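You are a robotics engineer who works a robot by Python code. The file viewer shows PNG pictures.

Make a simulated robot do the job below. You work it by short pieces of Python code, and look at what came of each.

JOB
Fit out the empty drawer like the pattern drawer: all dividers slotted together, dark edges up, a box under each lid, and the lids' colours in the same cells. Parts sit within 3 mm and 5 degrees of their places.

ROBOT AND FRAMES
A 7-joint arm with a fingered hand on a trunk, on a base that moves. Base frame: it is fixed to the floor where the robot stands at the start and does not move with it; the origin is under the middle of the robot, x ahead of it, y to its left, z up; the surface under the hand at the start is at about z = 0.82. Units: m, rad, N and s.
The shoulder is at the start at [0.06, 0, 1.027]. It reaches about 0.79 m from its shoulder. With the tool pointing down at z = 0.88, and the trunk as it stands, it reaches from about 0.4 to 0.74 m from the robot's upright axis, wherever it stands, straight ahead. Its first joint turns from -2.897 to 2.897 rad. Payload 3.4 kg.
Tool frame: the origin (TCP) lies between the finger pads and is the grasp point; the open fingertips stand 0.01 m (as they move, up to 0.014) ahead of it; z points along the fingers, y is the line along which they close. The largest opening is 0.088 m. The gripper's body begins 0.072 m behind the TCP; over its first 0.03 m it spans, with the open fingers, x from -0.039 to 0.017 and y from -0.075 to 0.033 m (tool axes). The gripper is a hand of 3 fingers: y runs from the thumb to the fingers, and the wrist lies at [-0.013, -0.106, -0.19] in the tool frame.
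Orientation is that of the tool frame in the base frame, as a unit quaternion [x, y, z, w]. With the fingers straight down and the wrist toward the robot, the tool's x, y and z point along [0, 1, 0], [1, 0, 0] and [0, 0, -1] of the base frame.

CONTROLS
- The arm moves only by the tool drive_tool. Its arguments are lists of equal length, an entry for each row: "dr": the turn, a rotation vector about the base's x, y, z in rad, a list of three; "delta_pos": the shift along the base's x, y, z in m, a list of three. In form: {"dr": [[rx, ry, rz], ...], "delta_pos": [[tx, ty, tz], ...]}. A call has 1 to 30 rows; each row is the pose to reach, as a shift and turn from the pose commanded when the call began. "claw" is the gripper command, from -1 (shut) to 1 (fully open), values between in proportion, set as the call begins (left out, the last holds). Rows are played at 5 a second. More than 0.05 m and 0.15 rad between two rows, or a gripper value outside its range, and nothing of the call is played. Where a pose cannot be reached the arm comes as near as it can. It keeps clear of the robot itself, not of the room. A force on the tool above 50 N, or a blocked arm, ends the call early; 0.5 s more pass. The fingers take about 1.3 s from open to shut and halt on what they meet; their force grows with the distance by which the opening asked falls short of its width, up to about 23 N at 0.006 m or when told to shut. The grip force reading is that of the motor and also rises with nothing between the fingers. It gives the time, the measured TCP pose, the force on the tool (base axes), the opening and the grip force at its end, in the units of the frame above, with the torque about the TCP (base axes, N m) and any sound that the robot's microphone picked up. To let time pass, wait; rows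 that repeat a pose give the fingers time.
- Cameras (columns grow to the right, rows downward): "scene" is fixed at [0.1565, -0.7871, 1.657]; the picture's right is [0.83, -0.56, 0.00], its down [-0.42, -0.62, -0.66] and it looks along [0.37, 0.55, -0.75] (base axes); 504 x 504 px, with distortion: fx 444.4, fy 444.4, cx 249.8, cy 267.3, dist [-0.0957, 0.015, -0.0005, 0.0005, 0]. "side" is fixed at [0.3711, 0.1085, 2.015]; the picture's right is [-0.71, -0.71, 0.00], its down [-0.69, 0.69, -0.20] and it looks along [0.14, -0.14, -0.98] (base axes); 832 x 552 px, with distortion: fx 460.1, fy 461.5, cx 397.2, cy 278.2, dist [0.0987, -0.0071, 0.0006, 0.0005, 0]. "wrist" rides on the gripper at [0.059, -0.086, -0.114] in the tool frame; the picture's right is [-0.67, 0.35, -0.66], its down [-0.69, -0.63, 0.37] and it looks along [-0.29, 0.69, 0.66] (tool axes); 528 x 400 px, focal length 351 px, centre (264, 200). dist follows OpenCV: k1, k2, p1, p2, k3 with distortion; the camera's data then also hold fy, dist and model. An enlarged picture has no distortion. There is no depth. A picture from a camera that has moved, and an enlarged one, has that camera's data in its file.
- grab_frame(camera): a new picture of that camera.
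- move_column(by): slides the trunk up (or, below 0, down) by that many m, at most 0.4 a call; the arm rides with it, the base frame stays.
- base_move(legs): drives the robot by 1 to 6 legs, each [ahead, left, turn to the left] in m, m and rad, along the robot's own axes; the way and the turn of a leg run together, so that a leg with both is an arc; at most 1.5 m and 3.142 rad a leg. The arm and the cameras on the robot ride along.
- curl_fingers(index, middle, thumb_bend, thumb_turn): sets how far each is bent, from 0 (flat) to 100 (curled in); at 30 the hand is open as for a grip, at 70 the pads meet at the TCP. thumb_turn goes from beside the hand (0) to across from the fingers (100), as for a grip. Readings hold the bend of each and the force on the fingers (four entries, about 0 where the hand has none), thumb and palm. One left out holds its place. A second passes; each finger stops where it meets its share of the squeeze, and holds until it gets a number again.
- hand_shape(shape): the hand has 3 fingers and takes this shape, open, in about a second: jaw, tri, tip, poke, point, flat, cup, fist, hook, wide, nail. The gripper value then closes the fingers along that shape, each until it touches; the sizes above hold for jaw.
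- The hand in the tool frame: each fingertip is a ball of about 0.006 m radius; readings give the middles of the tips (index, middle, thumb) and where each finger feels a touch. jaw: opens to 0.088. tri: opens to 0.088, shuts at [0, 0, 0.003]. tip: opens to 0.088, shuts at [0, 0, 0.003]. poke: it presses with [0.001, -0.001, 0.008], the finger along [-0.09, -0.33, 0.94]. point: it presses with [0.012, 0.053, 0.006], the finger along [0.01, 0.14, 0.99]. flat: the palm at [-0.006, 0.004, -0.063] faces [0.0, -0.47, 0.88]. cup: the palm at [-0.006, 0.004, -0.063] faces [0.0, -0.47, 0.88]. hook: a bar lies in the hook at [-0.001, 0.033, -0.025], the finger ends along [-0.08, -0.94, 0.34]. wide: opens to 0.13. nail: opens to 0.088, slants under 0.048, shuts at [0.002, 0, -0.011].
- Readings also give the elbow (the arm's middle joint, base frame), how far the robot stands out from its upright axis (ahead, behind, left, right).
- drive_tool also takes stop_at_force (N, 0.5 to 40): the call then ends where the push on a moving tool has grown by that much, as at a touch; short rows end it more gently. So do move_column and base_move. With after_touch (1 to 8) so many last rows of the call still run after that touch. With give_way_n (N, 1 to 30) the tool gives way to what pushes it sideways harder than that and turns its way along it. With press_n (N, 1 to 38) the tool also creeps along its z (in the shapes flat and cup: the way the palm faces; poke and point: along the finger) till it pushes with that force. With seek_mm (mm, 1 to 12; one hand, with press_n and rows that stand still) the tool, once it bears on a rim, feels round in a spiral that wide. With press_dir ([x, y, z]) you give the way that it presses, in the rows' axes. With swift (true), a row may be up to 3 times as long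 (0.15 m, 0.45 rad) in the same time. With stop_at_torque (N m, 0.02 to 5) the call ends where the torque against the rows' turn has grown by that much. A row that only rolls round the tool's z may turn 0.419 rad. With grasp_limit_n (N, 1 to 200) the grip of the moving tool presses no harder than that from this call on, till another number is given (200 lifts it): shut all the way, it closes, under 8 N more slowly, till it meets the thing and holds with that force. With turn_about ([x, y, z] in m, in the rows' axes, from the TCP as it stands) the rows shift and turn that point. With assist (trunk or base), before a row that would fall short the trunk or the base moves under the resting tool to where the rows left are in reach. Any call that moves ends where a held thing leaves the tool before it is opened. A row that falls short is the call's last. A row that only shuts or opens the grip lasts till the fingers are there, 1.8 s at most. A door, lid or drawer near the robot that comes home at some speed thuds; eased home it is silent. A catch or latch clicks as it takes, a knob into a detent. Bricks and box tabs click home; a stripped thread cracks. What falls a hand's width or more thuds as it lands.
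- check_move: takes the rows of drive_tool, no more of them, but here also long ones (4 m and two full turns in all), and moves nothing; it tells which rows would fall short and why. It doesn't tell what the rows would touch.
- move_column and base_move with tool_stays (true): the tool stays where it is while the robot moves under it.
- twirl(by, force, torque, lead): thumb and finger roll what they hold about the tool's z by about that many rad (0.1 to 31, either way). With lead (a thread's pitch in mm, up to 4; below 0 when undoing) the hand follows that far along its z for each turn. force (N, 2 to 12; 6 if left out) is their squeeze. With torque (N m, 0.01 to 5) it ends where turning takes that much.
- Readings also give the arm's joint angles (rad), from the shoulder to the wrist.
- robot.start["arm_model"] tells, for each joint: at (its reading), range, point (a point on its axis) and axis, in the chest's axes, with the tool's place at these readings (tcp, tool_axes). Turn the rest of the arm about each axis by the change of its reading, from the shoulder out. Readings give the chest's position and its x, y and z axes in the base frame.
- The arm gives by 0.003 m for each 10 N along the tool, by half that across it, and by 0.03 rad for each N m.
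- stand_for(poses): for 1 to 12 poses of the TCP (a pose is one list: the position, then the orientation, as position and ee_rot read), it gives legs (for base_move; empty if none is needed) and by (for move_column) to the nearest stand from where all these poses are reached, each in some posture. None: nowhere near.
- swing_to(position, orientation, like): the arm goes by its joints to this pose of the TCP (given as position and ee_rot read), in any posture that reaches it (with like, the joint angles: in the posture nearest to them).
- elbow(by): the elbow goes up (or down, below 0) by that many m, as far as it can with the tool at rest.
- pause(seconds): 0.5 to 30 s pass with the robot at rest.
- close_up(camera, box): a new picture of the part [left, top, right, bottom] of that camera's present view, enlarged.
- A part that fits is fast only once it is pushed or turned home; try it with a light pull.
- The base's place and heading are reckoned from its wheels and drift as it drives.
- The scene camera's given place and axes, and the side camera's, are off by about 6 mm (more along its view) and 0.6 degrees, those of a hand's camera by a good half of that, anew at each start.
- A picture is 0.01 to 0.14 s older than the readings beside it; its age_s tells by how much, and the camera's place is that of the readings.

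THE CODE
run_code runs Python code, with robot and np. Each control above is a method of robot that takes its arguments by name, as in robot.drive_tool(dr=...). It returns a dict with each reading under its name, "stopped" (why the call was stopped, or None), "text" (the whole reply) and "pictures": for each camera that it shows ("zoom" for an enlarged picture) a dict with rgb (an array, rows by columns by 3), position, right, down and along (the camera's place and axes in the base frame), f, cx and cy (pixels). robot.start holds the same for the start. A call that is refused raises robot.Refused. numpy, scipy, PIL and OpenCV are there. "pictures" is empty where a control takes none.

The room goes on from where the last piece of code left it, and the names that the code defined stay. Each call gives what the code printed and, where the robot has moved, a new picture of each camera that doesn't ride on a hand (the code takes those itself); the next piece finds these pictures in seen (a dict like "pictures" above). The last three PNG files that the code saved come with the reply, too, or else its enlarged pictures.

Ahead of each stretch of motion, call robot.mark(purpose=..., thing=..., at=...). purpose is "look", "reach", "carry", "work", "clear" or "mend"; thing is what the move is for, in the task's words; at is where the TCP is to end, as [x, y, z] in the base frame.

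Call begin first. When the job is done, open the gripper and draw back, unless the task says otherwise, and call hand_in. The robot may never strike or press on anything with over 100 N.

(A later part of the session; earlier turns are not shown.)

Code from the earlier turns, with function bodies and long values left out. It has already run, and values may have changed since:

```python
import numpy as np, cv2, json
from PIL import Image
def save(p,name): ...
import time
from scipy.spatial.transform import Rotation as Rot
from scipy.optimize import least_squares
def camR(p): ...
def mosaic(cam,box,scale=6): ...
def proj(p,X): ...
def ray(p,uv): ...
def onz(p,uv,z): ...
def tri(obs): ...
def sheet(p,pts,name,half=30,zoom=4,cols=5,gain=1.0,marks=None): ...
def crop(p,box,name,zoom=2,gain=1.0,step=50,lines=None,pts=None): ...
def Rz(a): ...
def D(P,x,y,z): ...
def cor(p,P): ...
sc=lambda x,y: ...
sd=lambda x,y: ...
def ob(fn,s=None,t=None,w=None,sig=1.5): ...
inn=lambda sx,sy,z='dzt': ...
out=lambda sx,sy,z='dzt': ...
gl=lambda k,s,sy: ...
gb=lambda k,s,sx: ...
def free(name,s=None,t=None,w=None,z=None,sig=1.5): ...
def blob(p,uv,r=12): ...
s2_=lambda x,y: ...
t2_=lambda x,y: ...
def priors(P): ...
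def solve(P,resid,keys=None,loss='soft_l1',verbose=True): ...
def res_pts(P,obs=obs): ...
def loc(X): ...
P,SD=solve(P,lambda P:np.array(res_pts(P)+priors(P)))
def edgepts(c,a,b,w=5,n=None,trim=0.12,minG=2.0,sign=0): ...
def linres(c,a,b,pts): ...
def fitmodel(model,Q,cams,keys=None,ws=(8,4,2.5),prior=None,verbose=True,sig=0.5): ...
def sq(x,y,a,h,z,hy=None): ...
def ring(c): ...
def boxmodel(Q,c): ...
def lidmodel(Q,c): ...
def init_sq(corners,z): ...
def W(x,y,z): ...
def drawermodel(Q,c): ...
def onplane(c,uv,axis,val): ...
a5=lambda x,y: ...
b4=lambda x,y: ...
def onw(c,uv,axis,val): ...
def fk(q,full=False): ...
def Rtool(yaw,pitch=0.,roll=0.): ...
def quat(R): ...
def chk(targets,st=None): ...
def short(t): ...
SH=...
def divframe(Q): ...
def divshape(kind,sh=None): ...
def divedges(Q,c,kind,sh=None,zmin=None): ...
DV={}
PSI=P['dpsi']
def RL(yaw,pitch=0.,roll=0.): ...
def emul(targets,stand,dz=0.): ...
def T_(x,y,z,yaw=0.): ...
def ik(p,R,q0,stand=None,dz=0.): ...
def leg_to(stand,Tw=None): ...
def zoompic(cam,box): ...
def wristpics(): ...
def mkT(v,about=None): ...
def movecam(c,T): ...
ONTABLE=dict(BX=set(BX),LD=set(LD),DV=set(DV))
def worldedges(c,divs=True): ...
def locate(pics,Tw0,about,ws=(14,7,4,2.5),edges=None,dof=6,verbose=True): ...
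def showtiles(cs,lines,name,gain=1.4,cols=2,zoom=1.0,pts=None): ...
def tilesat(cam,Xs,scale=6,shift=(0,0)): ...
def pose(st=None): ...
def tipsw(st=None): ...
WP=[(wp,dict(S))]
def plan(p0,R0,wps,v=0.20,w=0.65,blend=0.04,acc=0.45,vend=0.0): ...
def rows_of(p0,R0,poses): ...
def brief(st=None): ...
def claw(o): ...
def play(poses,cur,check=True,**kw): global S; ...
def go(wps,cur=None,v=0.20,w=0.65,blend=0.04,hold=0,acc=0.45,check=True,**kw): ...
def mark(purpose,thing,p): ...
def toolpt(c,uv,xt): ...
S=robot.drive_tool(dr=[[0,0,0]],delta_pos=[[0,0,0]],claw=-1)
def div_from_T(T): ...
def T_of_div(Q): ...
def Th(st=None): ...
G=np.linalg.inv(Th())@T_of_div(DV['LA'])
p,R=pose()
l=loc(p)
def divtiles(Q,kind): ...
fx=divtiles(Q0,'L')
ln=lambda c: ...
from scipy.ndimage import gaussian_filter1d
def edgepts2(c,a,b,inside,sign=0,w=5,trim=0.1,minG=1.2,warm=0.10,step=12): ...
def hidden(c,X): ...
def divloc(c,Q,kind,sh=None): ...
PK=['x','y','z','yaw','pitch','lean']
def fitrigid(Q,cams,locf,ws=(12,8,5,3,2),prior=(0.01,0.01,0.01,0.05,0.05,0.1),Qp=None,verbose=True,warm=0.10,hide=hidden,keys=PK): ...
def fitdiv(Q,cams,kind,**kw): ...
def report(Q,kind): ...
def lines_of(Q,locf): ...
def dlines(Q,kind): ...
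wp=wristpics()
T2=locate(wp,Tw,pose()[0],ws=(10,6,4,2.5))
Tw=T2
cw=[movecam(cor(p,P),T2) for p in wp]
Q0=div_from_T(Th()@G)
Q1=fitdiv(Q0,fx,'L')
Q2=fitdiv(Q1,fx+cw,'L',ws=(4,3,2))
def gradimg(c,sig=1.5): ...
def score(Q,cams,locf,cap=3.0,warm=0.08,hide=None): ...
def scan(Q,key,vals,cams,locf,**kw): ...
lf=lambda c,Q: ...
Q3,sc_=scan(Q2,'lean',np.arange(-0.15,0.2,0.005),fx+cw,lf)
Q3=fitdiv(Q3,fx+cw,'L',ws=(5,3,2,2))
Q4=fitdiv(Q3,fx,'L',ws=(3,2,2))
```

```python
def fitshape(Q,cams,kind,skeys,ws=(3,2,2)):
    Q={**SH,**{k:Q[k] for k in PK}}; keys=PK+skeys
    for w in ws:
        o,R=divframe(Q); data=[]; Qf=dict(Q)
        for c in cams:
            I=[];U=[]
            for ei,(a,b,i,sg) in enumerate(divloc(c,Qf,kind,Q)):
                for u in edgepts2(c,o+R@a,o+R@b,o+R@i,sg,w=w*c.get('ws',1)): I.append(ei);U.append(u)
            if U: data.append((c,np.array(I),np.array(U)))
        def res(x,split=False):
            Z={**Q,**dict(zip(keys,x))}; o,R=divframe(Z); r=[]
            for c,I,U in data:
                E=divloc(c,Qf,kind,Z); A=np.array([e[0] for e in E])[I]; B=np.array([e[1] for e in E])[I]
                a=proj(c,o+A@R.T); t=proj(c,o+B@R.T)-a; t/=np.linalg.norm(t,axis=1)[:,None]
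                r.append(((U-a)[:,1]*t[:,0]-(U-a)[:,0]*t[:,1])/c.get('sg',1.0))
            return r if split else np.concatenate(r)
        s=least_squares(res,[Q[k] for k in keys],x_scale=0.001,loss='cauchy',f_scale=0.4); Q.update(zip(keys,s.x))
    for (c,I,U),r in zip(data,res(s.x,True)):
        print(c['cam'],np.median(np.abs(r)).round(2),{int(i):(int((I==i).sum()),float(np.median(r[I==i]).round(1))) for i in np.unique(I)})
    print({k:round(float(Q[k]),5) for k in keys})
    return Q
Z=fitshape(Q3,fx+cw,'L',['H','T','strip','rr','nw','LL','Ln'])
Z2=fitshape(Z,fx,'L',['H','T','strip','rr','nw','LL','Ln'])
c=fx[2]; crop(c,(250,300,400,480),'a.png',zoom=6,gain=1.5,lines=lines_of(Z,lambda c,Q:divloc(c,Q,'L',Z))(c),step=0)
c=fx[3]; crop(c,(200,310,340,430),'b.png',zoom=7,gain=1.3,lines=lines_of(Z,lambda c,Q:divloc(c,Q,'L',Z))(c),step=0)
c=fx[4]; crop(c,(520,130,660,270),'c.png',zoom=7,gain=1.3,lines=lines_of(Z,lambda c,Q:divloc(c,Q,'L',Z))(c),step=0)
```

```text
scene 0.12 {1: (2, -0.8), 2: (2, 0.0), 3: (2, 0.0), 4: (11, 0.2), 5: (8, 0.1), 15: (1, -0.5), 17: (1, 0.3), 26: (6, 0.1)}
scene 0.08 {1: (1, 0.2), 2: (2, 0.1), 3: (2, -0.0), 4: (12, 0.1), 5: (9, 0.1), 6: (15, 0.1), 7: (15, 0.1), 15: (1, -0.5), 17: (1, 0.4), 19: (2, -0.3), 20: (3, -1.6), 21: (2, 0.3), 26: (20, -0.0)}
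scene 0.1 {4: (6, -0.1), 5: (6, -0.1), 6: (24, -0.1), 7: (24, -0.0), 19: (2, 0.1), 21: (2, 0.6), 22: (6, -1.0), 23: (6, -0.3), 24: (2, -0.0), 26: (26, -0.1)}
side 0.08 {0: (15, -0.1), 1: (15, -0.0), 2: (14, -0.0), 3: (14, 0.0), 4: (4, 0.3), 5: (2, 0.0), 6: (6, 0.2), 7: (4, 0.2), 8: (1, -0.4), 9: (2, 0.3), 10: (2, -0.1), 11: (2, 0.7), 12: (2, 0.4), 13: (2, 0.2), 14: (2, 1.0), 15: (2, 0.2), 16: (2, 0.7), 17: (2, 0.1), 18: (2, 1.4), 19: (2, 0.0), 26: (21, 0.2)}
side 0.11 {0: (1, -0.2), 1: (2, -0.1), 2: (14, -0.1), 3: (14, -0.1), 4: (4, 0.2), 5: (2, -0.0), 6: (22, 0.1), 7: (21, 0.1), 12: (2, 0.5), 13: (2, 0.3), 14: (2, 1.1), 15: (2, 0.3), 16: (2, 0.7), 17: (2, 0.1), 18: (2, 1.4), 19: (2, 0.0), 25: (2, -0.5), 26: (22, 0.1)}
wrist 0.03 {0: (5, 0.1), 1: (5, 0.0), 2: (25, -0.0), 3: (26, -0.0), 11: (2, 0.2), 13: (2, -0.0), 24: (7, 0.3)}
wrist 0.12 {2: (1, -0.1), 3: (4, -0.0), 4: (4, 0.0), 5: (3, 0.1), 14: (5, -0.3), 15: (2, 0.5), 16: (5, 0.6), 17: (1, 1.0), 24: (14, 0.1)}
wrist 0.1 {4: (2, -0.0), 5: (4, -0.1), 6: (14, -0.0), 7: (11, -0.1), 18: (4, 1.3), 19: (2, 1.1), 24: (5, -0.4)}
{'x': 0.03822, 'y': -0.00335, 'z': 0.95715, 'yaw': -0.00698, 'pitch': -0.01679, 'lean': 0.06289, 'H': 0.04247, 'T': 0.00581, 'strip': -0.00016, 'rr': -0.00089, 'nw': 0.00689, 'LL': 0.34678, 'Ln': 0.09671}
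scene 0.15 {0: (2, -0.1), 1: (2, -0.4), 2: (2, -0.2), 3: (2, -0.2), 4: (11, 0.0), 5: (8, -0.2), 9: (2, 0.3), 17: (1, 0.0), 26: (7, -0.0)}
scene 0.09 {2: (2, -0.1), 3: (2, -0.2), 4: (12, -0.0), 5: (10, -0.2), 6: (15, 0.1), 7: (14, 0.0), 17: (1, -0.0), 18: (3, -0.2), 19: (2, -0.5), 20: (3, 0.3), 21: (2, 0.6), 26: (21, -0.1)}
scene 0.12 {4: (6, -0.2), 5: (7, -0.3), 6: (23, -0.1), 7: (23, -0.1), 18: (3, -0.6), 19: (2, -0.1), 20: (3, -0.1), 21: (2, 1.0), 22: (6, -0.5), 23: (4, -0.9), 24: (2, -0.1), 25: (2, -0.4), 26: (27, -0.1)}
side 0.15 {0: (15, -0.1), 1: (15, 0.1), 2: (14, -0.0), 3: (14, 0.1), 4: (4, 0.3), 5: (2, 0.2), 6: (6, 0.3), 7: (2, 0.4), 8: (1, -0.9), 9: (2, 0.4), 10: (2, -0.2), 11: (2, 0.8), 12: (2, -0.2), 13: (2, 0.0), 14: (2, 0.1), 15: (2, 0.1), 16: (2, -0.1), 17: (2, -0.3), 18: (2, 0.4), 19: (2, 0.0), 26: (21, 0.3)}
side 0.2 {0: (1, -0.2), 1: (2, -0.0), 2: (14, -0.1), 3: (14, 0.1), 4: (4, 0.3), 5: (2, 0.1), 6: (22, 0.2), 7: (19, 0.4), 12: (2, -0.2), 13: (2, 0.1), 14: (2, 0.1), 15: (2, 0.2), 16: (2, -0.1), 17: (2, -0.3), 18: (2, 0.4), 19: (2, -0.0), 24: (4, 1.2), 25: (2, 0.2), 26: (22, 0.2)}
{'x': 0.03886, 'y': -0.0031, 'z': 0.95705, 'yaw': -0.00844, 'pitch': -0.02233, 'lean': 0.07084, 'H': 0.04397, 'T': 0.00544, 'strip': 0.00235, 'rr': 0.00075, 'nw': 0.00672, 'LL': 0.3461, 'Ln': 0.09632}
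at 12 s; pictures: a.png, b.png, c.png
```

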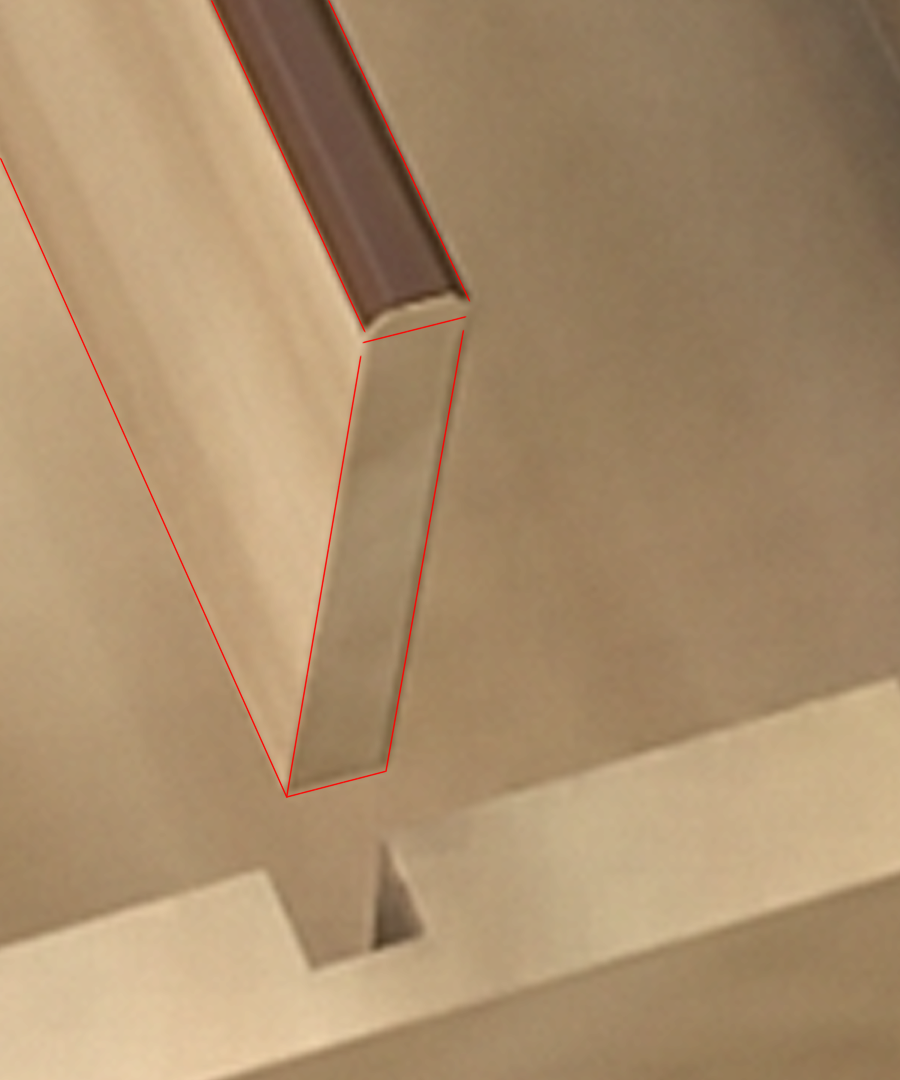

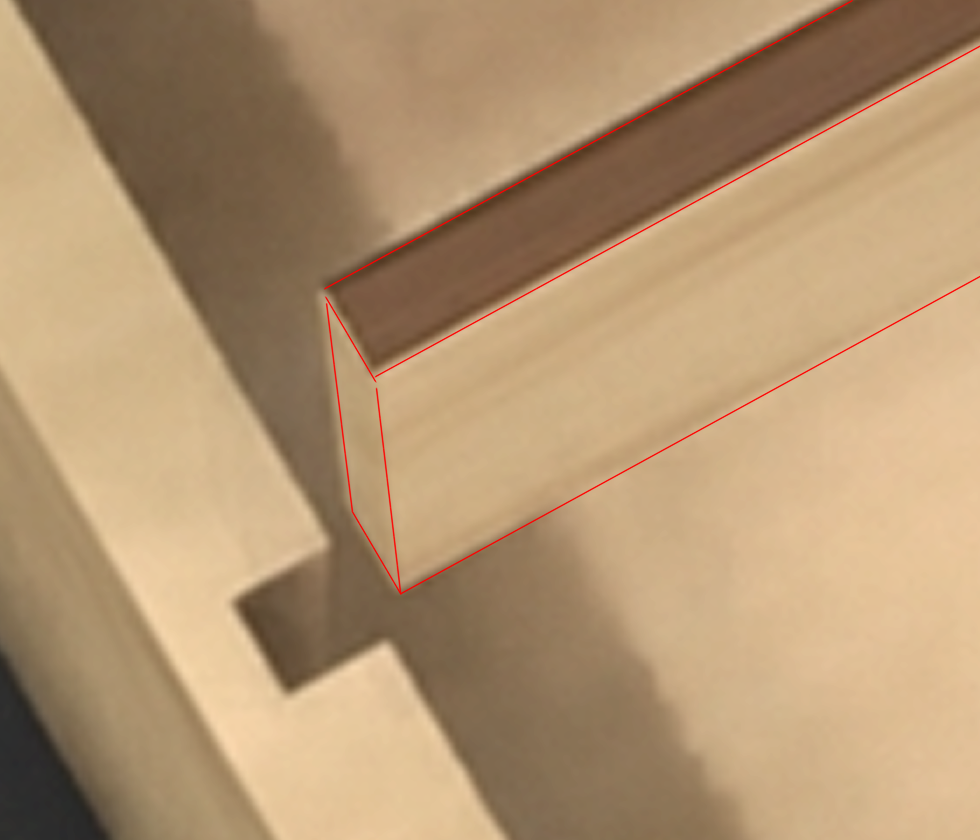

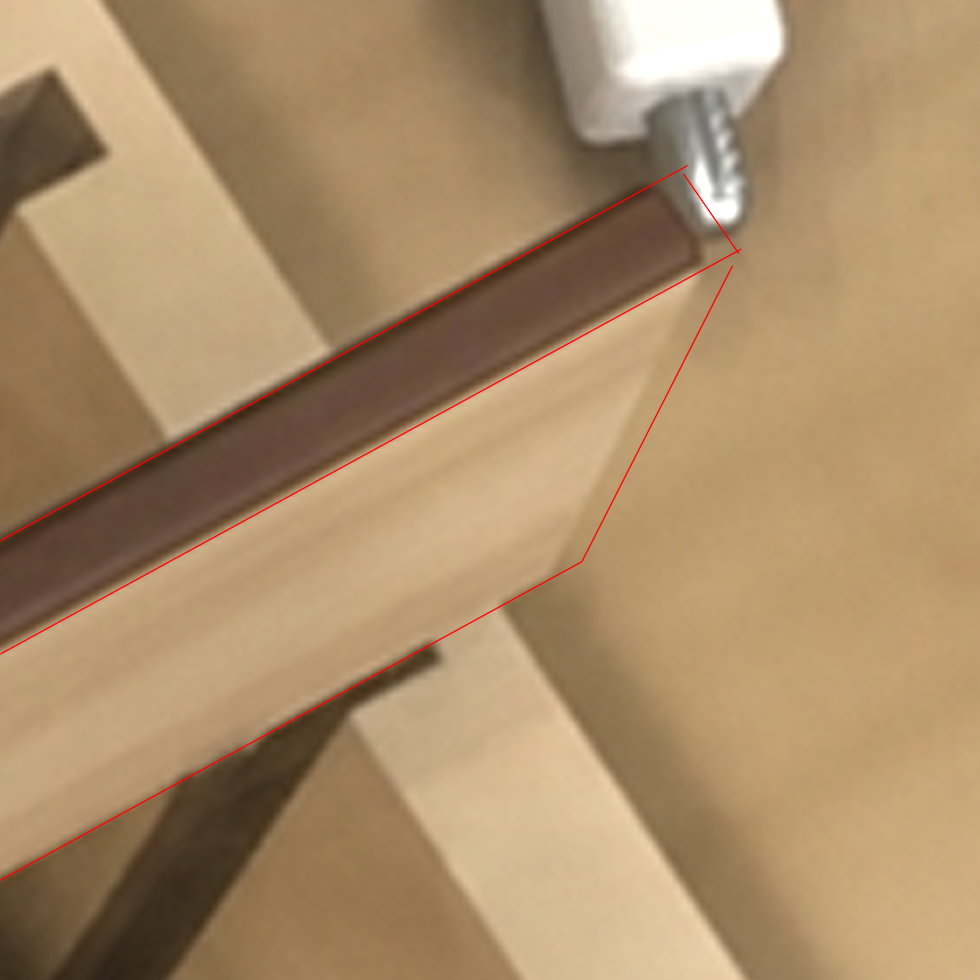

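```python
SH.update(H=0.045,T=0.0057,strip=0.0018,fa=0.0017,nw=0.0066,LL=0.3455,nd=0.023,stripS=0.0)
def divloc(c,Q,kind,sh=None):
    sh=sh or SH; o,R=divframe(Q); L,tn,bn=divshape(kind,sh); t=sh['T']/2; H=sh['H']; g=sh['nw']/2; fa=sh['fa']; st=sh['strip']; nd=sh['nd']
    v=R.T@(np.asarray(c['position'])-o); s=1 if v[0]>0 else -1
    d=np.array([v[0],v[2]]); d/=np.linalg.norm(d); nr=np.array([-s*d[1],abs(d[0])])
    cand=[np.array([-s*fa,0]),np.array([-s*t,-st])]; far=max(cand,key=lambda p:p@nr)
    E=[]; b=[L/2]+[w for y in tn for w in (y+g,y-g)]+[-L/2]
    steep=abs(d[0])<0.06
    for i in range(0,len(b),2):
        m=(b[i]+b[i+1])/2
        E.append(((far[0],b[i],far[1]),(far[0],b[i+1],far[1]),(0,m,-0.001),-1))
        E.append(((s*t,b[i],-st),(s*t,b[i+1],-st),(0,m,0),-1))
    for i,y in enumerate(b):
        e=1 if i%2==0 else -1; isend=i in (0,len(b)-1)
        zb=-H if isend and not(kind=='S' and i==0) else -nd
        if not steep: E.append(((s*t,y,-0.002),(s*t,y,zb),(s*t,y-e*0.004,zb/2),0))
        if isend and e*(v[1]-y)>0.08:
            E.append(((-s*t,y,-0.002),(-s*t,y,zb),(0,y,zb/2),0)); E.append(((-t,y,zb),(t,y,zb),(0,y,zb/2),0))
        E.append(((-0.0021,y,-0.0001),(0.0021,y,-0.0001),(0,y-e*0.004,0),-1))
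    if not steep:
        for y in bn:
            for e in (1,-1): E.append(((s*t,y+e*g,nd-H),(s*t,y+e*g,-H),(s*t,y+e*0.008,-0.03),0))
            E.append(((s*t,y+g,nd-H),(s*t,y-g,nd-H),(s*t,y,-0.015),0))
        b=[L/2-(0.006 if kind=='S' else 0)]+[w for y in bn for w in (y+g,y-g)]+[-L/2]
        for i in range(0,len(b),2): E.append(((s*t,b[i],-H),(s*t,b[i+1],-H),(s*t,b[i],-0.03),0))
    return [(np.array(a),np.array(b),np.array(i),sg) for a,b,i,sg in E]
_e2=edgepts2
def edgepts2(c,a,b,inside,sign=0,w=5,**kw):
    return _e2(c,a,b,inside,sign,w=w,step=(4 if np.linalg.norm(b-a)<0.05 else 20),**kw)
def multifit(Q0,cams,locf,starts,ws=(6,4,3,2),**kw):
    res=[]
    for d in starts:
        Q={**Q0,**{k:Q0[k]+v for k,v in d.items()}}
        Q=fitrigid(Q,cams,locf,ws=ws,Qp=Q0,verbose=False,**kw)
        res.append((score(Q,cams,locf,warm=(0.08 if kw.get('warm',0.1) is not None else None)),Q))
    res.sort(key=lambda r:-r[0])
    for sc_,Q in res[:4]: print(round(sc_),{k:round(float(Q[k]),4) for k in PK})
    return res[0][1]
lf=lambda c,Q:divloc(c,Q,'L')
t0=time.time()
Q5=multifit(Q3,fx,lf,[dict(pitch=a,yaw=0.2*a,z=b,x=-0.2*b) for a in (0,0.012,0.024) for b in (-0.002,0,0.002)]); report(Q5,'L'); print(time.time()-t0)
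Z=fitshape(Q5,fx,'L',['H','T','strip','nw','LL','Ln'])
Z2=fitshape(Z,fx+cw,'L',['H','T','strip','nw','LL','Ln','nd'])
```

```text
1149 {'x': 0.039, 'y': -0.003, 'z': 0.9568, 'yaw': -0.0071, 'pitch': -0.0202, 'lean': 0.0613}
1149 {'x': 0.039, 'y': -0.003, 'z': 0.9568, 'yaw': -0.0071, 'pitch': -0.0202, 'lean': 0.0613}
1149 {'x': 0.039, 'y': -0.003, 'z': 0.9568, 'yaw': -0.0071, 'pitch': -0.0202, 'lean': 0.0613}
1149 {'x': 0.039, 'y': -0.003, 'z': 0.9568, 'yaw': -0.0071, 'pitch': -0.0202, 'lean': 0.0613}
{'x': 0.039, 'y': -0.003, 'z': 0.9568, 'yaw': -0.0071, 'pitch': -0.0202, 'lean': 0.0613} bottom ends [0.0372 0.1688 0.9084] [ 0.0352 -0.1766  0.9154]
7.637358665466309
scene 0.15 {0: (1, 0.7), 2: (2, -0.4), 3: (1, -0.2), 4: (6, -0.1), 5: (5, -0.1), 9: (2, 1.2), 17: (1, 0.1), 26: (6, -0.0)}
scene 0.08 {2: (2, -0.3), 3: (1, -0.3), 4: (7, -0.1), 5: (6, -0.1), 6: (9, 0.0), 7: (9, 0.1), 17: (1, 0.2), 18: (10, 0.0), 19: (2, -0.5), 20: (10, 0.4), 21: (2, 0.1), 26: (19, -0.0)}
scene 0.12 {4: (4, -0.3), 5: (4, -0.3), 6: (14, -0.1), 7: (14, 0.0), 18: (10, -0.4), 19: (2, -0.1), 20: (10, -0.0), 21: (2, 0.5), 22: (19, -0.2), 23: (13, -0.0), 24: (4, -0.3), 25: (3, -0.5), 26: (24, -0.1)}
side 0.13 {0: (9, -0.1), 1: (9, -0.1), 2: (8, 0.1), 3: (8, 0.1), 4: (2, 0.7), 5: (1, 0.3), 6: (4, 0.6), 7: (2, 0.7), 8: (6, -0.3), 9: (7, 0.2), 10: (3, -0.2), 11: (2, 0.2), 12: (4, -0.1), 13: (2, -0.1), 14: (4, -0.0), 15: (2, 0.1), 16: (4, -0.1), 17: (2, -0.3), 18: (4, 0.0), 19: (2, 0.1), 26: (21, 0.1)}
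side 0.14 {0: (1, -0.1), 1: (1, -0.1), 2: (8, 0.0), 3: (8, -0.0), 4: (2, 0.6), 5: (1, 0.2), 6: (13, 0.6), 7: (12, 0.5), 12: (4, -0.0), 13: (2, -0.1), 14: (4, 0.0), 15: (2, 0.1), 16: (4, -0.1), 17: (2, -0.3), 18: (4, 0.1), 19: (2, 0.1), 24: (12, 0.0), 25: (1, 1.5), 26: (23, 0.0)}
{'x': 0.03911, 'y': -0.00303, 'z': 0.95664, 'yaw': -0.0065, 'pitch': -0.01768, 'lean': 0.069, 'H': 0.04374, 'T': 0.00604, 'strip': 0.00188, 'nw': 0.0066, 'LL': 0.34565, 'Ln': 0.0963}
Traceback (most recent call last):
  File "code26", line 44, in <module>
    Z2=fitshape(Z,fx+cw,'L',['H','T','strip','nw','LL','Ln','nd'])
  File "code25", line 18, in fitshape
    s=least_squares(res,[Q[k] for k in keys],x_scale=0.001,loss='cauchy',f_scale=0.4); Q.update(zip(keys,s.x))
  File "code25", line 14, in res
    E=divloc(c,Qf,kind,Z); A=np.array([e[0] for e in E])[I]; B=np.array([e[1] for e in E])[I]
                             ~~~~~~~~~~~~~~~~~~~~~~~~~~~^^^
IndexError: index 26 is out of bounds for axis 0 with size 25
at 12 s; pictures: none, as the robot has not moved
```

```python
def endviews(Q,kind,cams,name,sh=None,half=45,zoom=5,gain=1.4):
    o,R=divframe(Q); L=divshape(kind,sh)[0]; ims=[]
    for y in (L/2,-L/2):
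        X=o+R@np.array([0,y,-0.028])
        for cam in ('scene','side'):
            best=None
            for c in cams:
                if c['cam']!=cam: continue
                u,v=proj(c,X); h,w=c['rgb'].shape[:2]; m=min(u,v,w-u,h-v)
                if best is None or m>best[0]: best=(m,c,u,v)
            if best is None: continue
            m,c,u,v=best; hh=half*(1.35 if cam=='scene' else 1)
            crop(c,(u-hh,v-hh,u+hh,v+hh),name,zoom=half*zoom/hh,gain=gain,step=0,lines=lines_of(Q,lambda c,Q:divloc(c,Q,kind,sh))(c)); im=np.array(Image.open(name).resize((2*half*zoom,2*half*zoom))); ims.append(im)
    Image.fromarray(np.hstack(ims)).save(name)
_crop=crop
def crop(p,box,name,zoom=2,gain=1.0,step=50,lines=None,pts=None):
    l,t,r_,b=box
    A=np.array([[zoom,0,(0.5-l)*zoom-0.5],[0,zoom,(0.5-t)*zoom-0.5]],float)
    im=cv2.warpAffine(p['rgb'],A,(int((r_-l)*zoom),int((b-t)*zoom)),flags=cv2.INTER_CUBIC)
    im=np.clip(im.astype(float)*gain,0,255).astype(np.uint8)
    if step:
        for x in range(int(np.ceil(l/step))*step,int(r_),step):
            cv2.line(im,(int((x-l)*zoom),0),(int((x-l)*zoom),8),(255,255,0),1); cv2.putText(im,str(x),(int((x-l)*zoom)+2,20),cv2.FONT_HERSHEY_SIMPLEX,0.4,(255,255,0),1,cv2.LINE_AA)
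        for y in range(int(np.ceil(t/step))*step,int(b),step):
            cv2.line(im,(0,int((y-t)*zoom)),(8,int((y-t)*zoom)),(255,255,0),1); cv2.putText(im,str(y),(10,int((y-t)*zoom)+4),cv2.FONT_HERSHEY_SIMPLEX,0.4,(255,255,0),1,cv2.LINE_AA)
    if lines is not None:
        ov=im.copy()
        for a,b_ in lines:
            q=(proj(p,np.linspace(a,b_,8))-[l,t])*zoom-0.5
            if np.abs(q).max()<20000: cv2.polylines(ov,[np.round(q*16).astype(np.int32)],False,(255,0,0),1,cv2.LINE_AA,4)
        im=cv2.addWeighted(ov,0.7,im,0.3,0)
    if pts is not None:
        for X in pts:
            q=(proj(p,X)-[l,t])*zoom-0.5; cv2.circle(im,tuple(np.round(q*16).astype(int).tolist()),3*16,(0,255,255),1,cv2.LINE_AA,4)
    Image.fromarray(im).save(name)
endviews(Z,'L',fx,'a.png',Z)
report(Z,'L')
dr_=lambda c:[e[:2] for e in drawermodel(P,c)]
c=fx[4]; crop(c,(420,100,700,380),'b.png',zoom=4,gain=1.3,lines=dr_(c)+lines_of(Z,lambda c,Q:divloc(c,Q,'L',Z))(c),step=0)
print([(c['cam'],c['f'],c['cx'],c['cy'],c['rgb'].shape,c['age_s']) for c in fx])
```

```text
{'x': 0.0391, 'y': -0.003, 'z': 0.9566, 'yaw': -0.0065, 'pitch': -0.0177, 'lean': 0.069} bottom ends [0.0369 0.1689 0.9087] [ 0.0351 -0.1765  0.9148]
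[('scene', 2655.3, 347.0, 427.6, (504, 504, 3), 0.026), ('scene', 2661.0, 250.8, 229.6, (504, 504, 3), 0.026), ('scene', 2652.4, 142.6, -16.4, (504, 504, 3), 0.026), ('side', 2770.2, 237.9, 515.3, (550, 832, 3), 0.046), ('side', 2775.0, -134.0, 724.1, (550, 832, 3), 0.046)]
at 12 s; pictures: a.png, b.png
```

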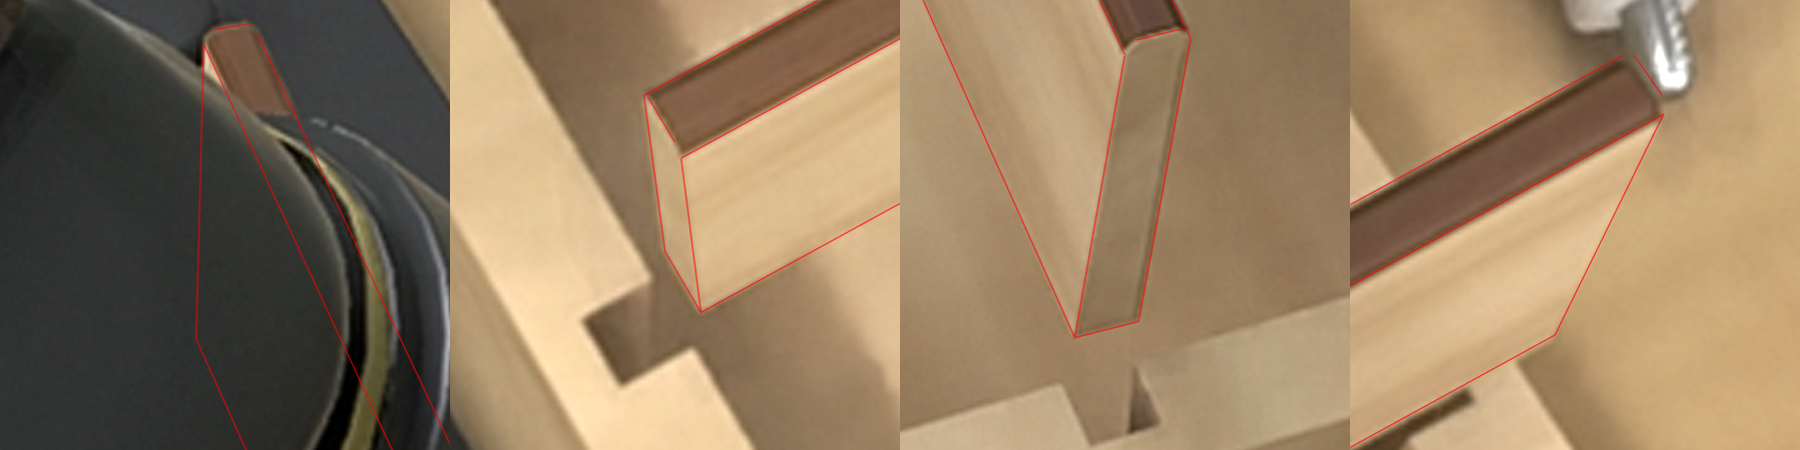

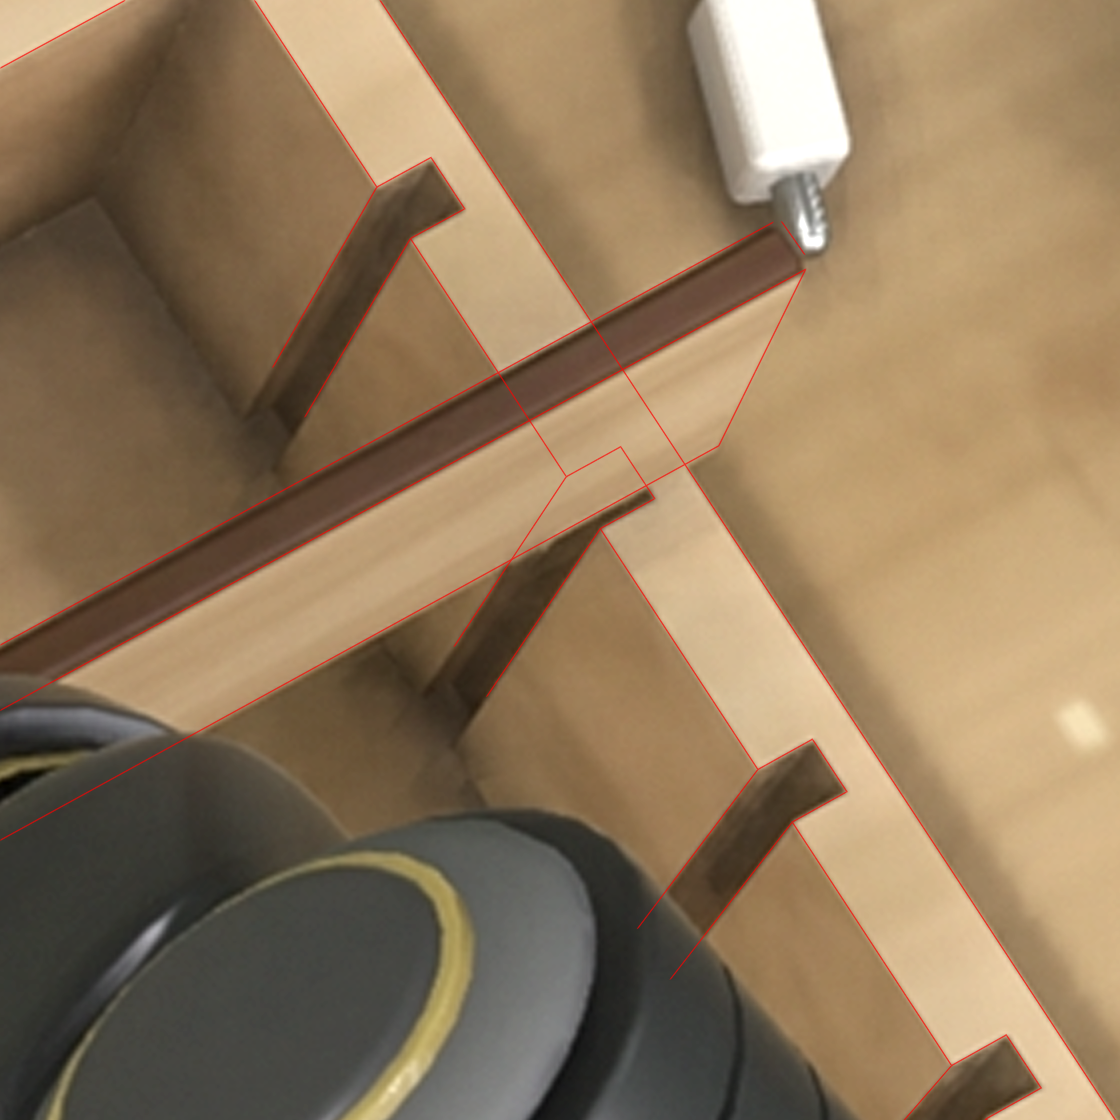

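```python
SH.update(H=0.044,T=0.006,strip=0.0019,nw=0.0066,LL=0.3456,nd=0.022)
def handfor(Qnow,Qgoal):
    T=T_of_div(Qgoal)@np.linalg.inv(T_of_div(Qnow))@Th(); return (T[:3,3],T[:3,:3])
def Qd(x,y,z,yaw=0.,pitch=0.,lean=0.): return dict(x=x,y=y,z=z,yaw=yaw,pitch=pitch,lean=lean)
Qn={k:Z[k] for k in PK}
XA=P['pitch']/2
Qg=Qd(XA,P['y1']-SH['Ln'],P['dzt']+0.0025+SH['H'])
G=np.linalg.inv(Th())@T_of_div(Qn)
go([handfor(Qn,Qg)],v=0.05,w=0.2,acc=0.15,hold=1)
def measure(Q0,kind,search=False,name='a.png'):
    global fx
    fx=divtiles(Q0,kind); lf=lambda c,Q:divloc(c,Q,kind)
    Q=Q0
    if search:
        Q=fitrigid(Q0,fx,lambda c,Q:[e for e in lf(c,Q) if e[3]==-1],ws=(14,10,6,4),verbose=False,prior=(0.01,0.01,0.01,0.05,0.05,0.003))
        Q,_=scan(Q,'lean',np.arange(-0.2,0.25,0.005),fx,lf)
    Q=multifit(Q,fx,lf,[dict(),dict(lean=0.03),dict(lean=-0.03),dict(z=0.002),dict(z=-0.002),dict(pitch=0.012),dict(pitch=-0.012)],ws=(5,4,3,2))
    Q=fitrigid(Q,fx,lf,ws=(2,),Qp=Q0); report(Q,kind); endviews(Q,kind,fx,name); return Q
print('pred',end=' '); report(div_from_T(Th()@G),'L')
Qn=measure(Qg,'L')
```

```text
t 13.5 tcp [0.0407 0.0019 0.94  ] rpy [ 0.0236 -0.068   0.0022] F [0.0, -0.4, -1.3] M [-0.01, 0.01, 0.03] open 0.0 grip 23.1 q [1.021, 0.152, 0.307, 2.068, 0.902, 0.553, -1.421] trunk [-0.5, 0.09] | stop: None ['touch: [[0.0054, 0.0029, 0.0042], [-0.0091, 0.0024, 0.0027], [-0.0003, -0.0034, 0.003]]']
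pred {'x': 0.0383, 'y': 0.0002, 'z': 0.9436, 'yaw': -0.0105, 'pitch': 0.001, 'lean': 0.0003} bottom ends [0.0402 0.1731 0.8997] [ 0.0365 -0.1725  0.8994]
1190 {'x': 0.0382, 'y': 0.001, 'z': 0.9436, 'yaw': -0.0073, 'pitch': -0.0032, 'lean': 0.0041}
1190 {'x': 0.0382, 'y': 0.001, 'z': 0.9436, 'yaw': -0.0073, 'pitch': -0.0035, 'lean': 0.0041}
1190 {'x': 0.0382, 'y': 0.001, 'z': 0.9436, 'yaw': -0.0072, 'pitch': -0.0032, 'lean': 0.0041}
1190 {'x': 0.0382, 'y': 0.001, 'z': 0.9436, 'yaw': -0.0073, 'pitch': -0.0035, 'lean': 0.0041}
fit scene:40/0.18 scene:77/0.08 scene:117/0.13 side:107/0.11 side:103/0.13 sd [0.04 0.07 0.17 0.4  1.91 1.36]
{'x': 0.0382, 'y': 0.001, 'z': 0.9436, 'yaw': -0.0072, 'pitch': -0.0031, 'lean': 0.0041} bottom ends [0.0393 0.1737 0.8991] [ 0.0368 -0.1719  0.9001]
at 13 s; pictures: scene, side, a.png
```

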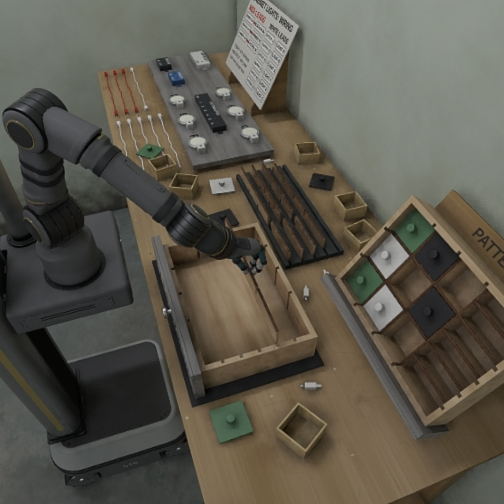

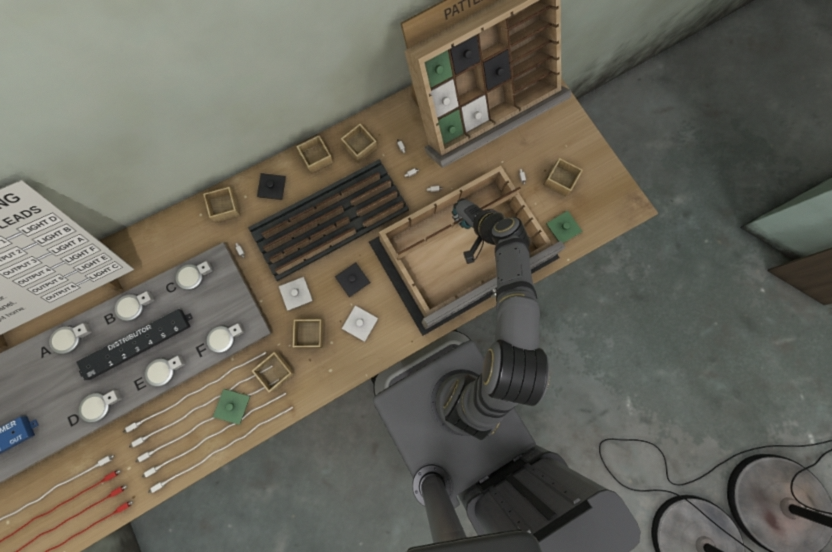

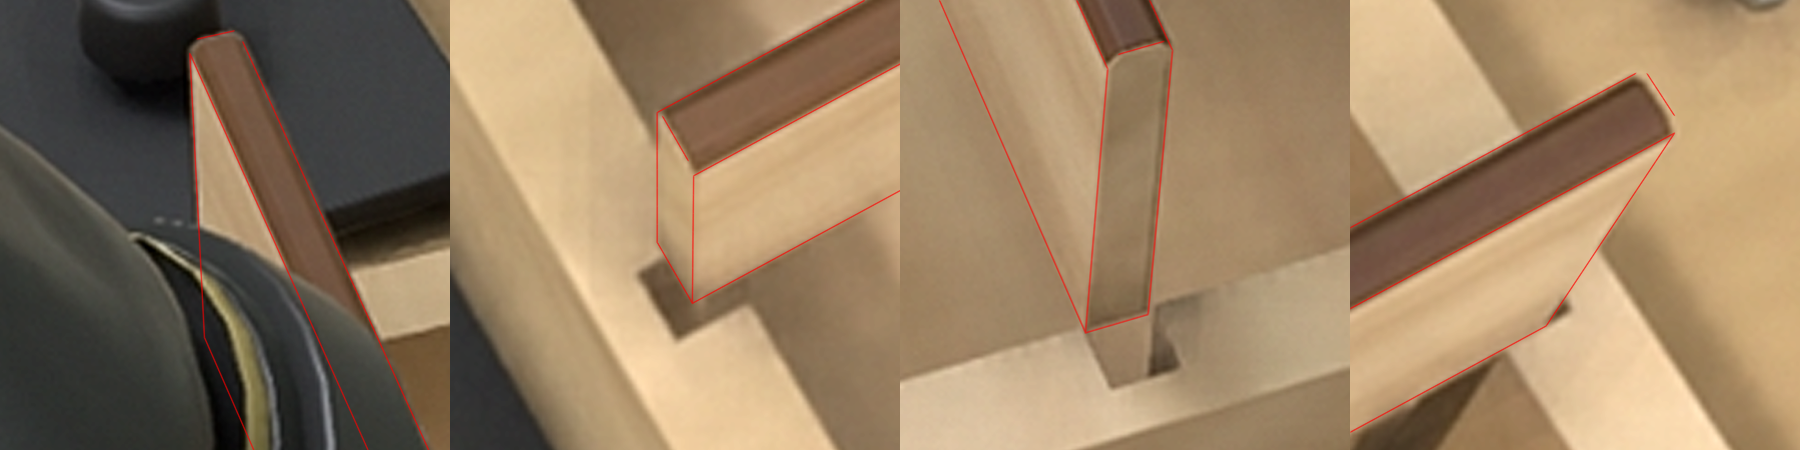

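```python
Qg=Qd(XA,P['y1']-SH['Ln'],P['dzt']+0.0012+SH['H'],lean=0.003)
G=np.linalg.inv(Th())@T_of_div(Qn)
go([handfor(Qn,Qg)],v=0.03,w=0.1,acc=0.1,hold=1)
print('pred',end=' '); report(div_from_T(Th()@G),'L')
Qn=measure(Qg,'L')
```

```text
t 14.3 tcp [0.0396 0.0013 0.9382] rpy [ 0.0217 -0.0669  0.0151] F [0.1, 0.4, -1.0] M [0.03, 0.0, -0.02] open 0.0 grip 23.2 q [1.025, 0.161, 0.307, 2.065, 0.908, 0.557, -1.438] trunk [-0.5, 0.09] | stop: None ['touch: [[0.0048, 0.0032, 0.0042], [-0.009, 0.0031, 0.0025], [-0.0001, -0.0023, 0.0021]]']
pred {'x': 0.037, 'y': 0.0004, 'z': 0.9418, 'yaw': 0.0055, 'pitch': -0.005, 'lean': 0.0051} bottom ends [0.0358 0.173  0.897 ] [ 0.0378 -0.1726  0.8987]
1187 {'x': 0.0382, 'y': 0.0001, 'z': 0.9416, 'yaw': 0.0006, 'pitch': -0.0042, 'lean': 0.0038}
1187 {'x': 0.0382, 'y': 0.0001, 'z': 0.9416, 'yaw': 0.0006, 'pitch': -0.0042, 'lean': 0.0038}
1187 {'x': 0.0382, 'y': 0.0001, 'z': 0.9416, 'yaw': 0.0006, 'pitch': -0.0041, 'lean': 0.0038}
1187 {'x': 0.0382, 'y': 0.0001, 'z': 0.9416, 'yaw': 0.0006, 'pitch': -0.0041, 'lean': 0.0038}
fit scene:42/0.21 scene:74/0.11 scene:117/0.14 side:107/0.14 side:103/0.18 sd [0.04 0.07 0.16 0.37 1.69 1.45]
{'x': 0.0382, 'y': 0.0001, 'z': 0.9416, 'yaw': 0.0006, 'pitch': -0.0041, 'lean': 0.0038} bottom ends [0.0379 0.1727 0.8969] [ 0.0382 -0.1729  0.8983]
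at 14 s; pictures: scene, side, a.png
```

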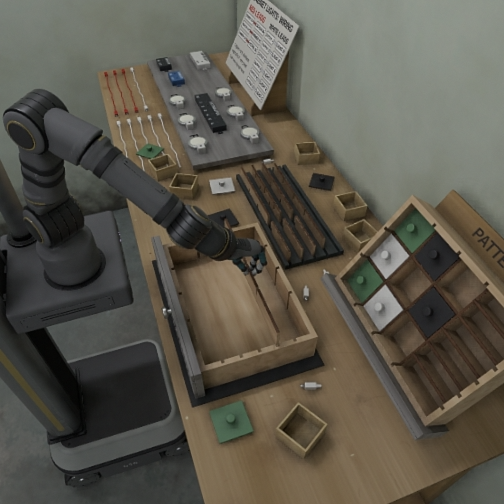

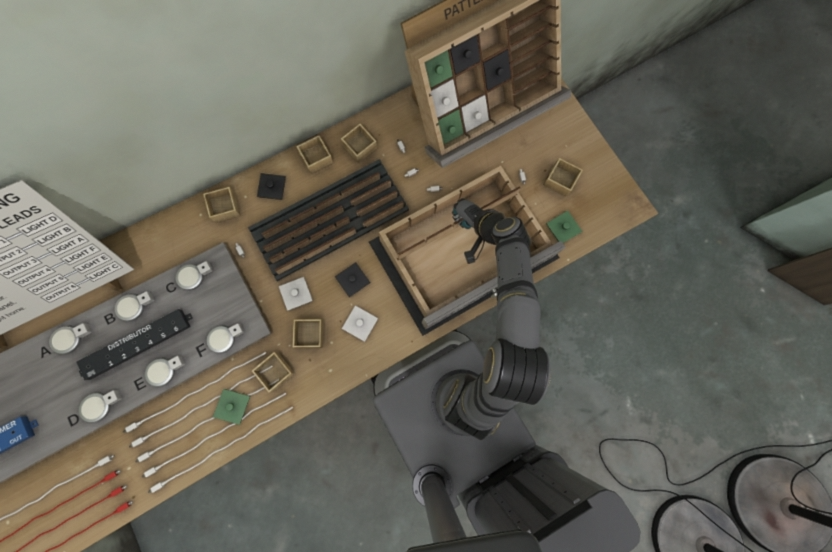

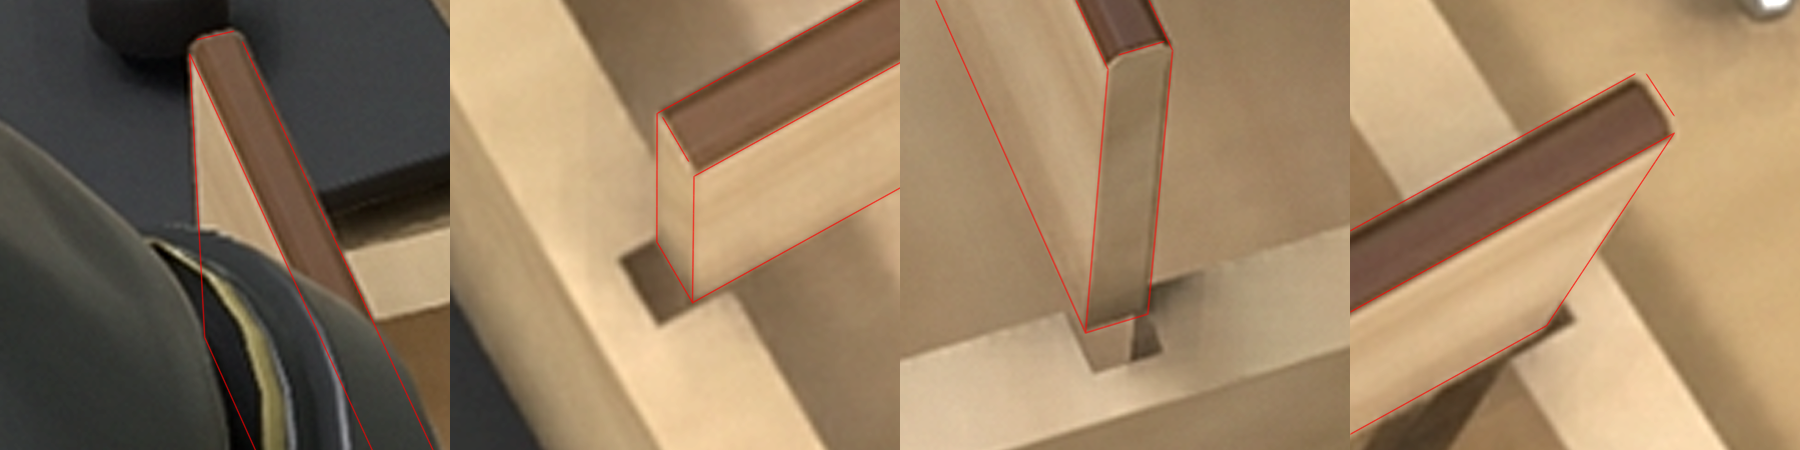

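```python
def rel(d,v=0.02,acc=0.1,rot=None,**kw):
    p,R=pose(); R2=R if rot is None else Rot.from_rotvec(Rz(PSI)@np.array(rot)).as_matrix()@R
    return go([(p+Rz(PSI)@np.array(d,float),R2)],v=v,w=0.2,acc=acc,**kw)
rel([0,0,-0.009],v=0.015,stop_at_force=3)
Qn=measure({**Qn,'z':Qn['z']-0.009},'L')
```

```text
t 15.8 tcp [ 0.0406 -0.0007  0.9285] rpy [ 0.0217 -0.0669  0.0151] F [0.2, 0.5, -1.3] M [-0.05, 0.01, -0.04] open 0.0 grip 22.3 q [1.028, 0.183, 0.312, 2.072, 0.934, 0.536, -1.475] trunk [-0.5, 0.09] | stop: None ['touch: [[0.0061, 0.0033, 0.0039], [-0.0075, 0.0029, 0.0034], [0.001, -0.0031, 0.0029]]']
1190 {'x': 0.0383, 'y': 0.0, 'z': 0.9325, 'yaw': 0.002, 'pitch': -0.0005, 'lean': 0.0054}
1190 {'x': 0.0383, 'y': 0.0, 'z': 0.9325, 'yaw': 0.002, 'pitch': -0.0005, 'lean': 0.0054}
1190 {'x': 0.0383, 'y': 0.0, 'z': 0.9325, 'yaw': 0.002, 'pitch': -0.0005, 'lean': 0.0054}
1190 {'x': 0.0383, 'y': 0.0, 'z': 0.9325, 'yaw': 0.002, 'pitch': -0.0005, 'lean': 0.0054}
fit scene:42/0.17 scene:74/0.07 scene:108/0.17 side:96/0.16 side:101/0.16 sd [0.05 0.07 0.17 0.41 1.9  1.5 ]
{'x': 0.0383, 'y': 0.0, 'z': 0.9325, 'yaw': 0.002, 'pitch': -0.0005, 'lean': 0.0054} bottom ends [0.0377 0.1728 0.8884] [ 0.0384 -0.1728  0.8886]
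at 16 s; pictures: scene, side, a.png
```

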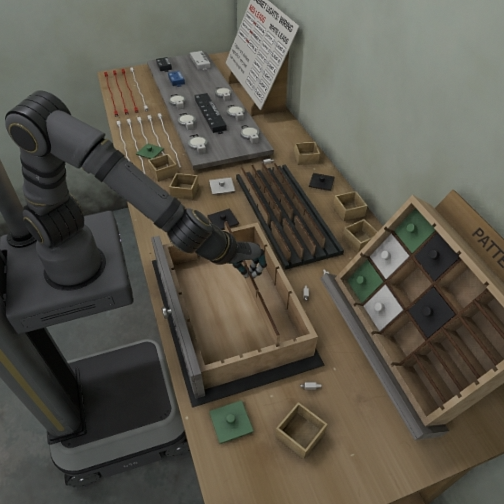

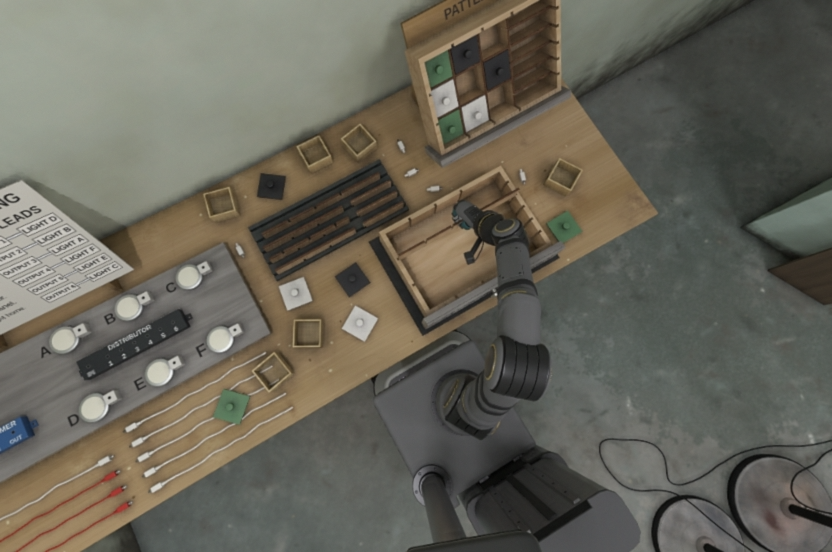

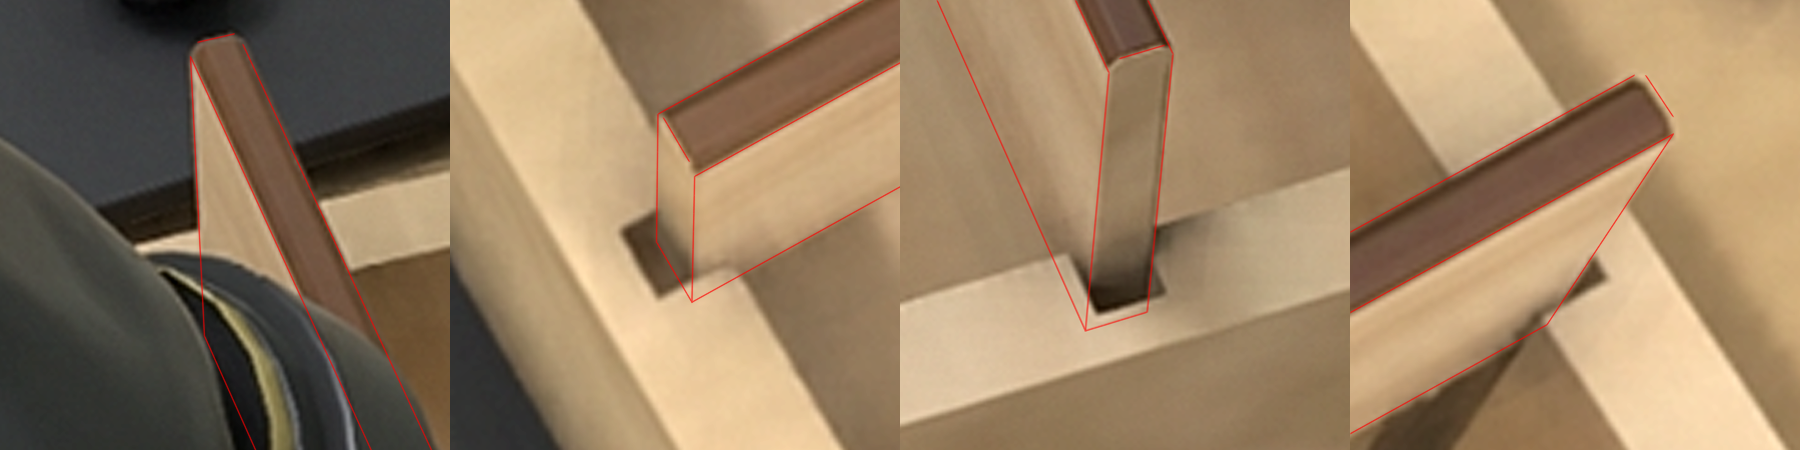

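```python
rel([0,0,-0.0605],v=0.025,acc=0.2,stop_at_force=4)
Qn=measure({**Qn,'z':0.875},'L')
showtiles(fx[3:],dlines(Qn,'L'),'b.png',cols=1,zoom=1.3)
```

```text
t 19.1 tcp [ 0.0392 -0.0002  0.8722] rpy [ 0.0205 -0.0685  0.0135] F [0.7, 0.5, 1.7] M [0.01, 0.01, 0.03] open 0.0 grip 23.5 q [1.077, 0.332, 0.368, 2.112, 1.143, 0.414, -1.765] trunk [-0.5, 0.09] | stop: stopped in row 13: the force on the tool changed by as much as was asked; the commanded pose now lies on the row's line, as far along as the tool got ['touch: [[0.0059, 0.0025, 0.0033], [-0.0108, 0.0025, 0.0031], [0.0016, -0.0028, 0.0031]]', "stopped in row 13: the force on the tool changed by as much as was asked; the commanded pose now lies on the row's line, as far along as the tool got"]
1117 {'x': 0.0377, 'y': -0.0001, 'z': 0.8762, 'yaw': -0.0006, 'pitch': -0.0036, 'lean': -0.0297}
1117 {'x': 0.0377, 'y': -0.0001, 'z': 0.8762, 'yaw': -0.0006, 'pitch': -0.0036, 'lean': -0.0297}
1117 {'x': 0.0377, 'y': -0.0001, 'z': 0.8762, 'yaw': -0.0006, 'pitch': -0.0036, 'lean': -0.0297}
1116 {'x': 0.0377, 'y': -0.0001, 'z': 0.8762, 'yaw': -0.0006, 'pitch': -0.0036, 'lean': -0.0297}
fit scene:48/0.29 scene:73/0.23 scene:69/0.20 side:83/0.24 side:92/0.20 sd [0.07 0.14 0.24 0.55 2.13 2.03]
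{'x': 0.0377, 'y': -0.0001, 'z': 0.8762, 'yaw': -0.0006, 'pitch': -0.0036, 'lean': -0.0296} bottom ends [0.0391 0.1725 0.8316] [ 0.0388 -0.1731  0.8329]
at 19 s; pictures: scene, side, a.png, b.png
```

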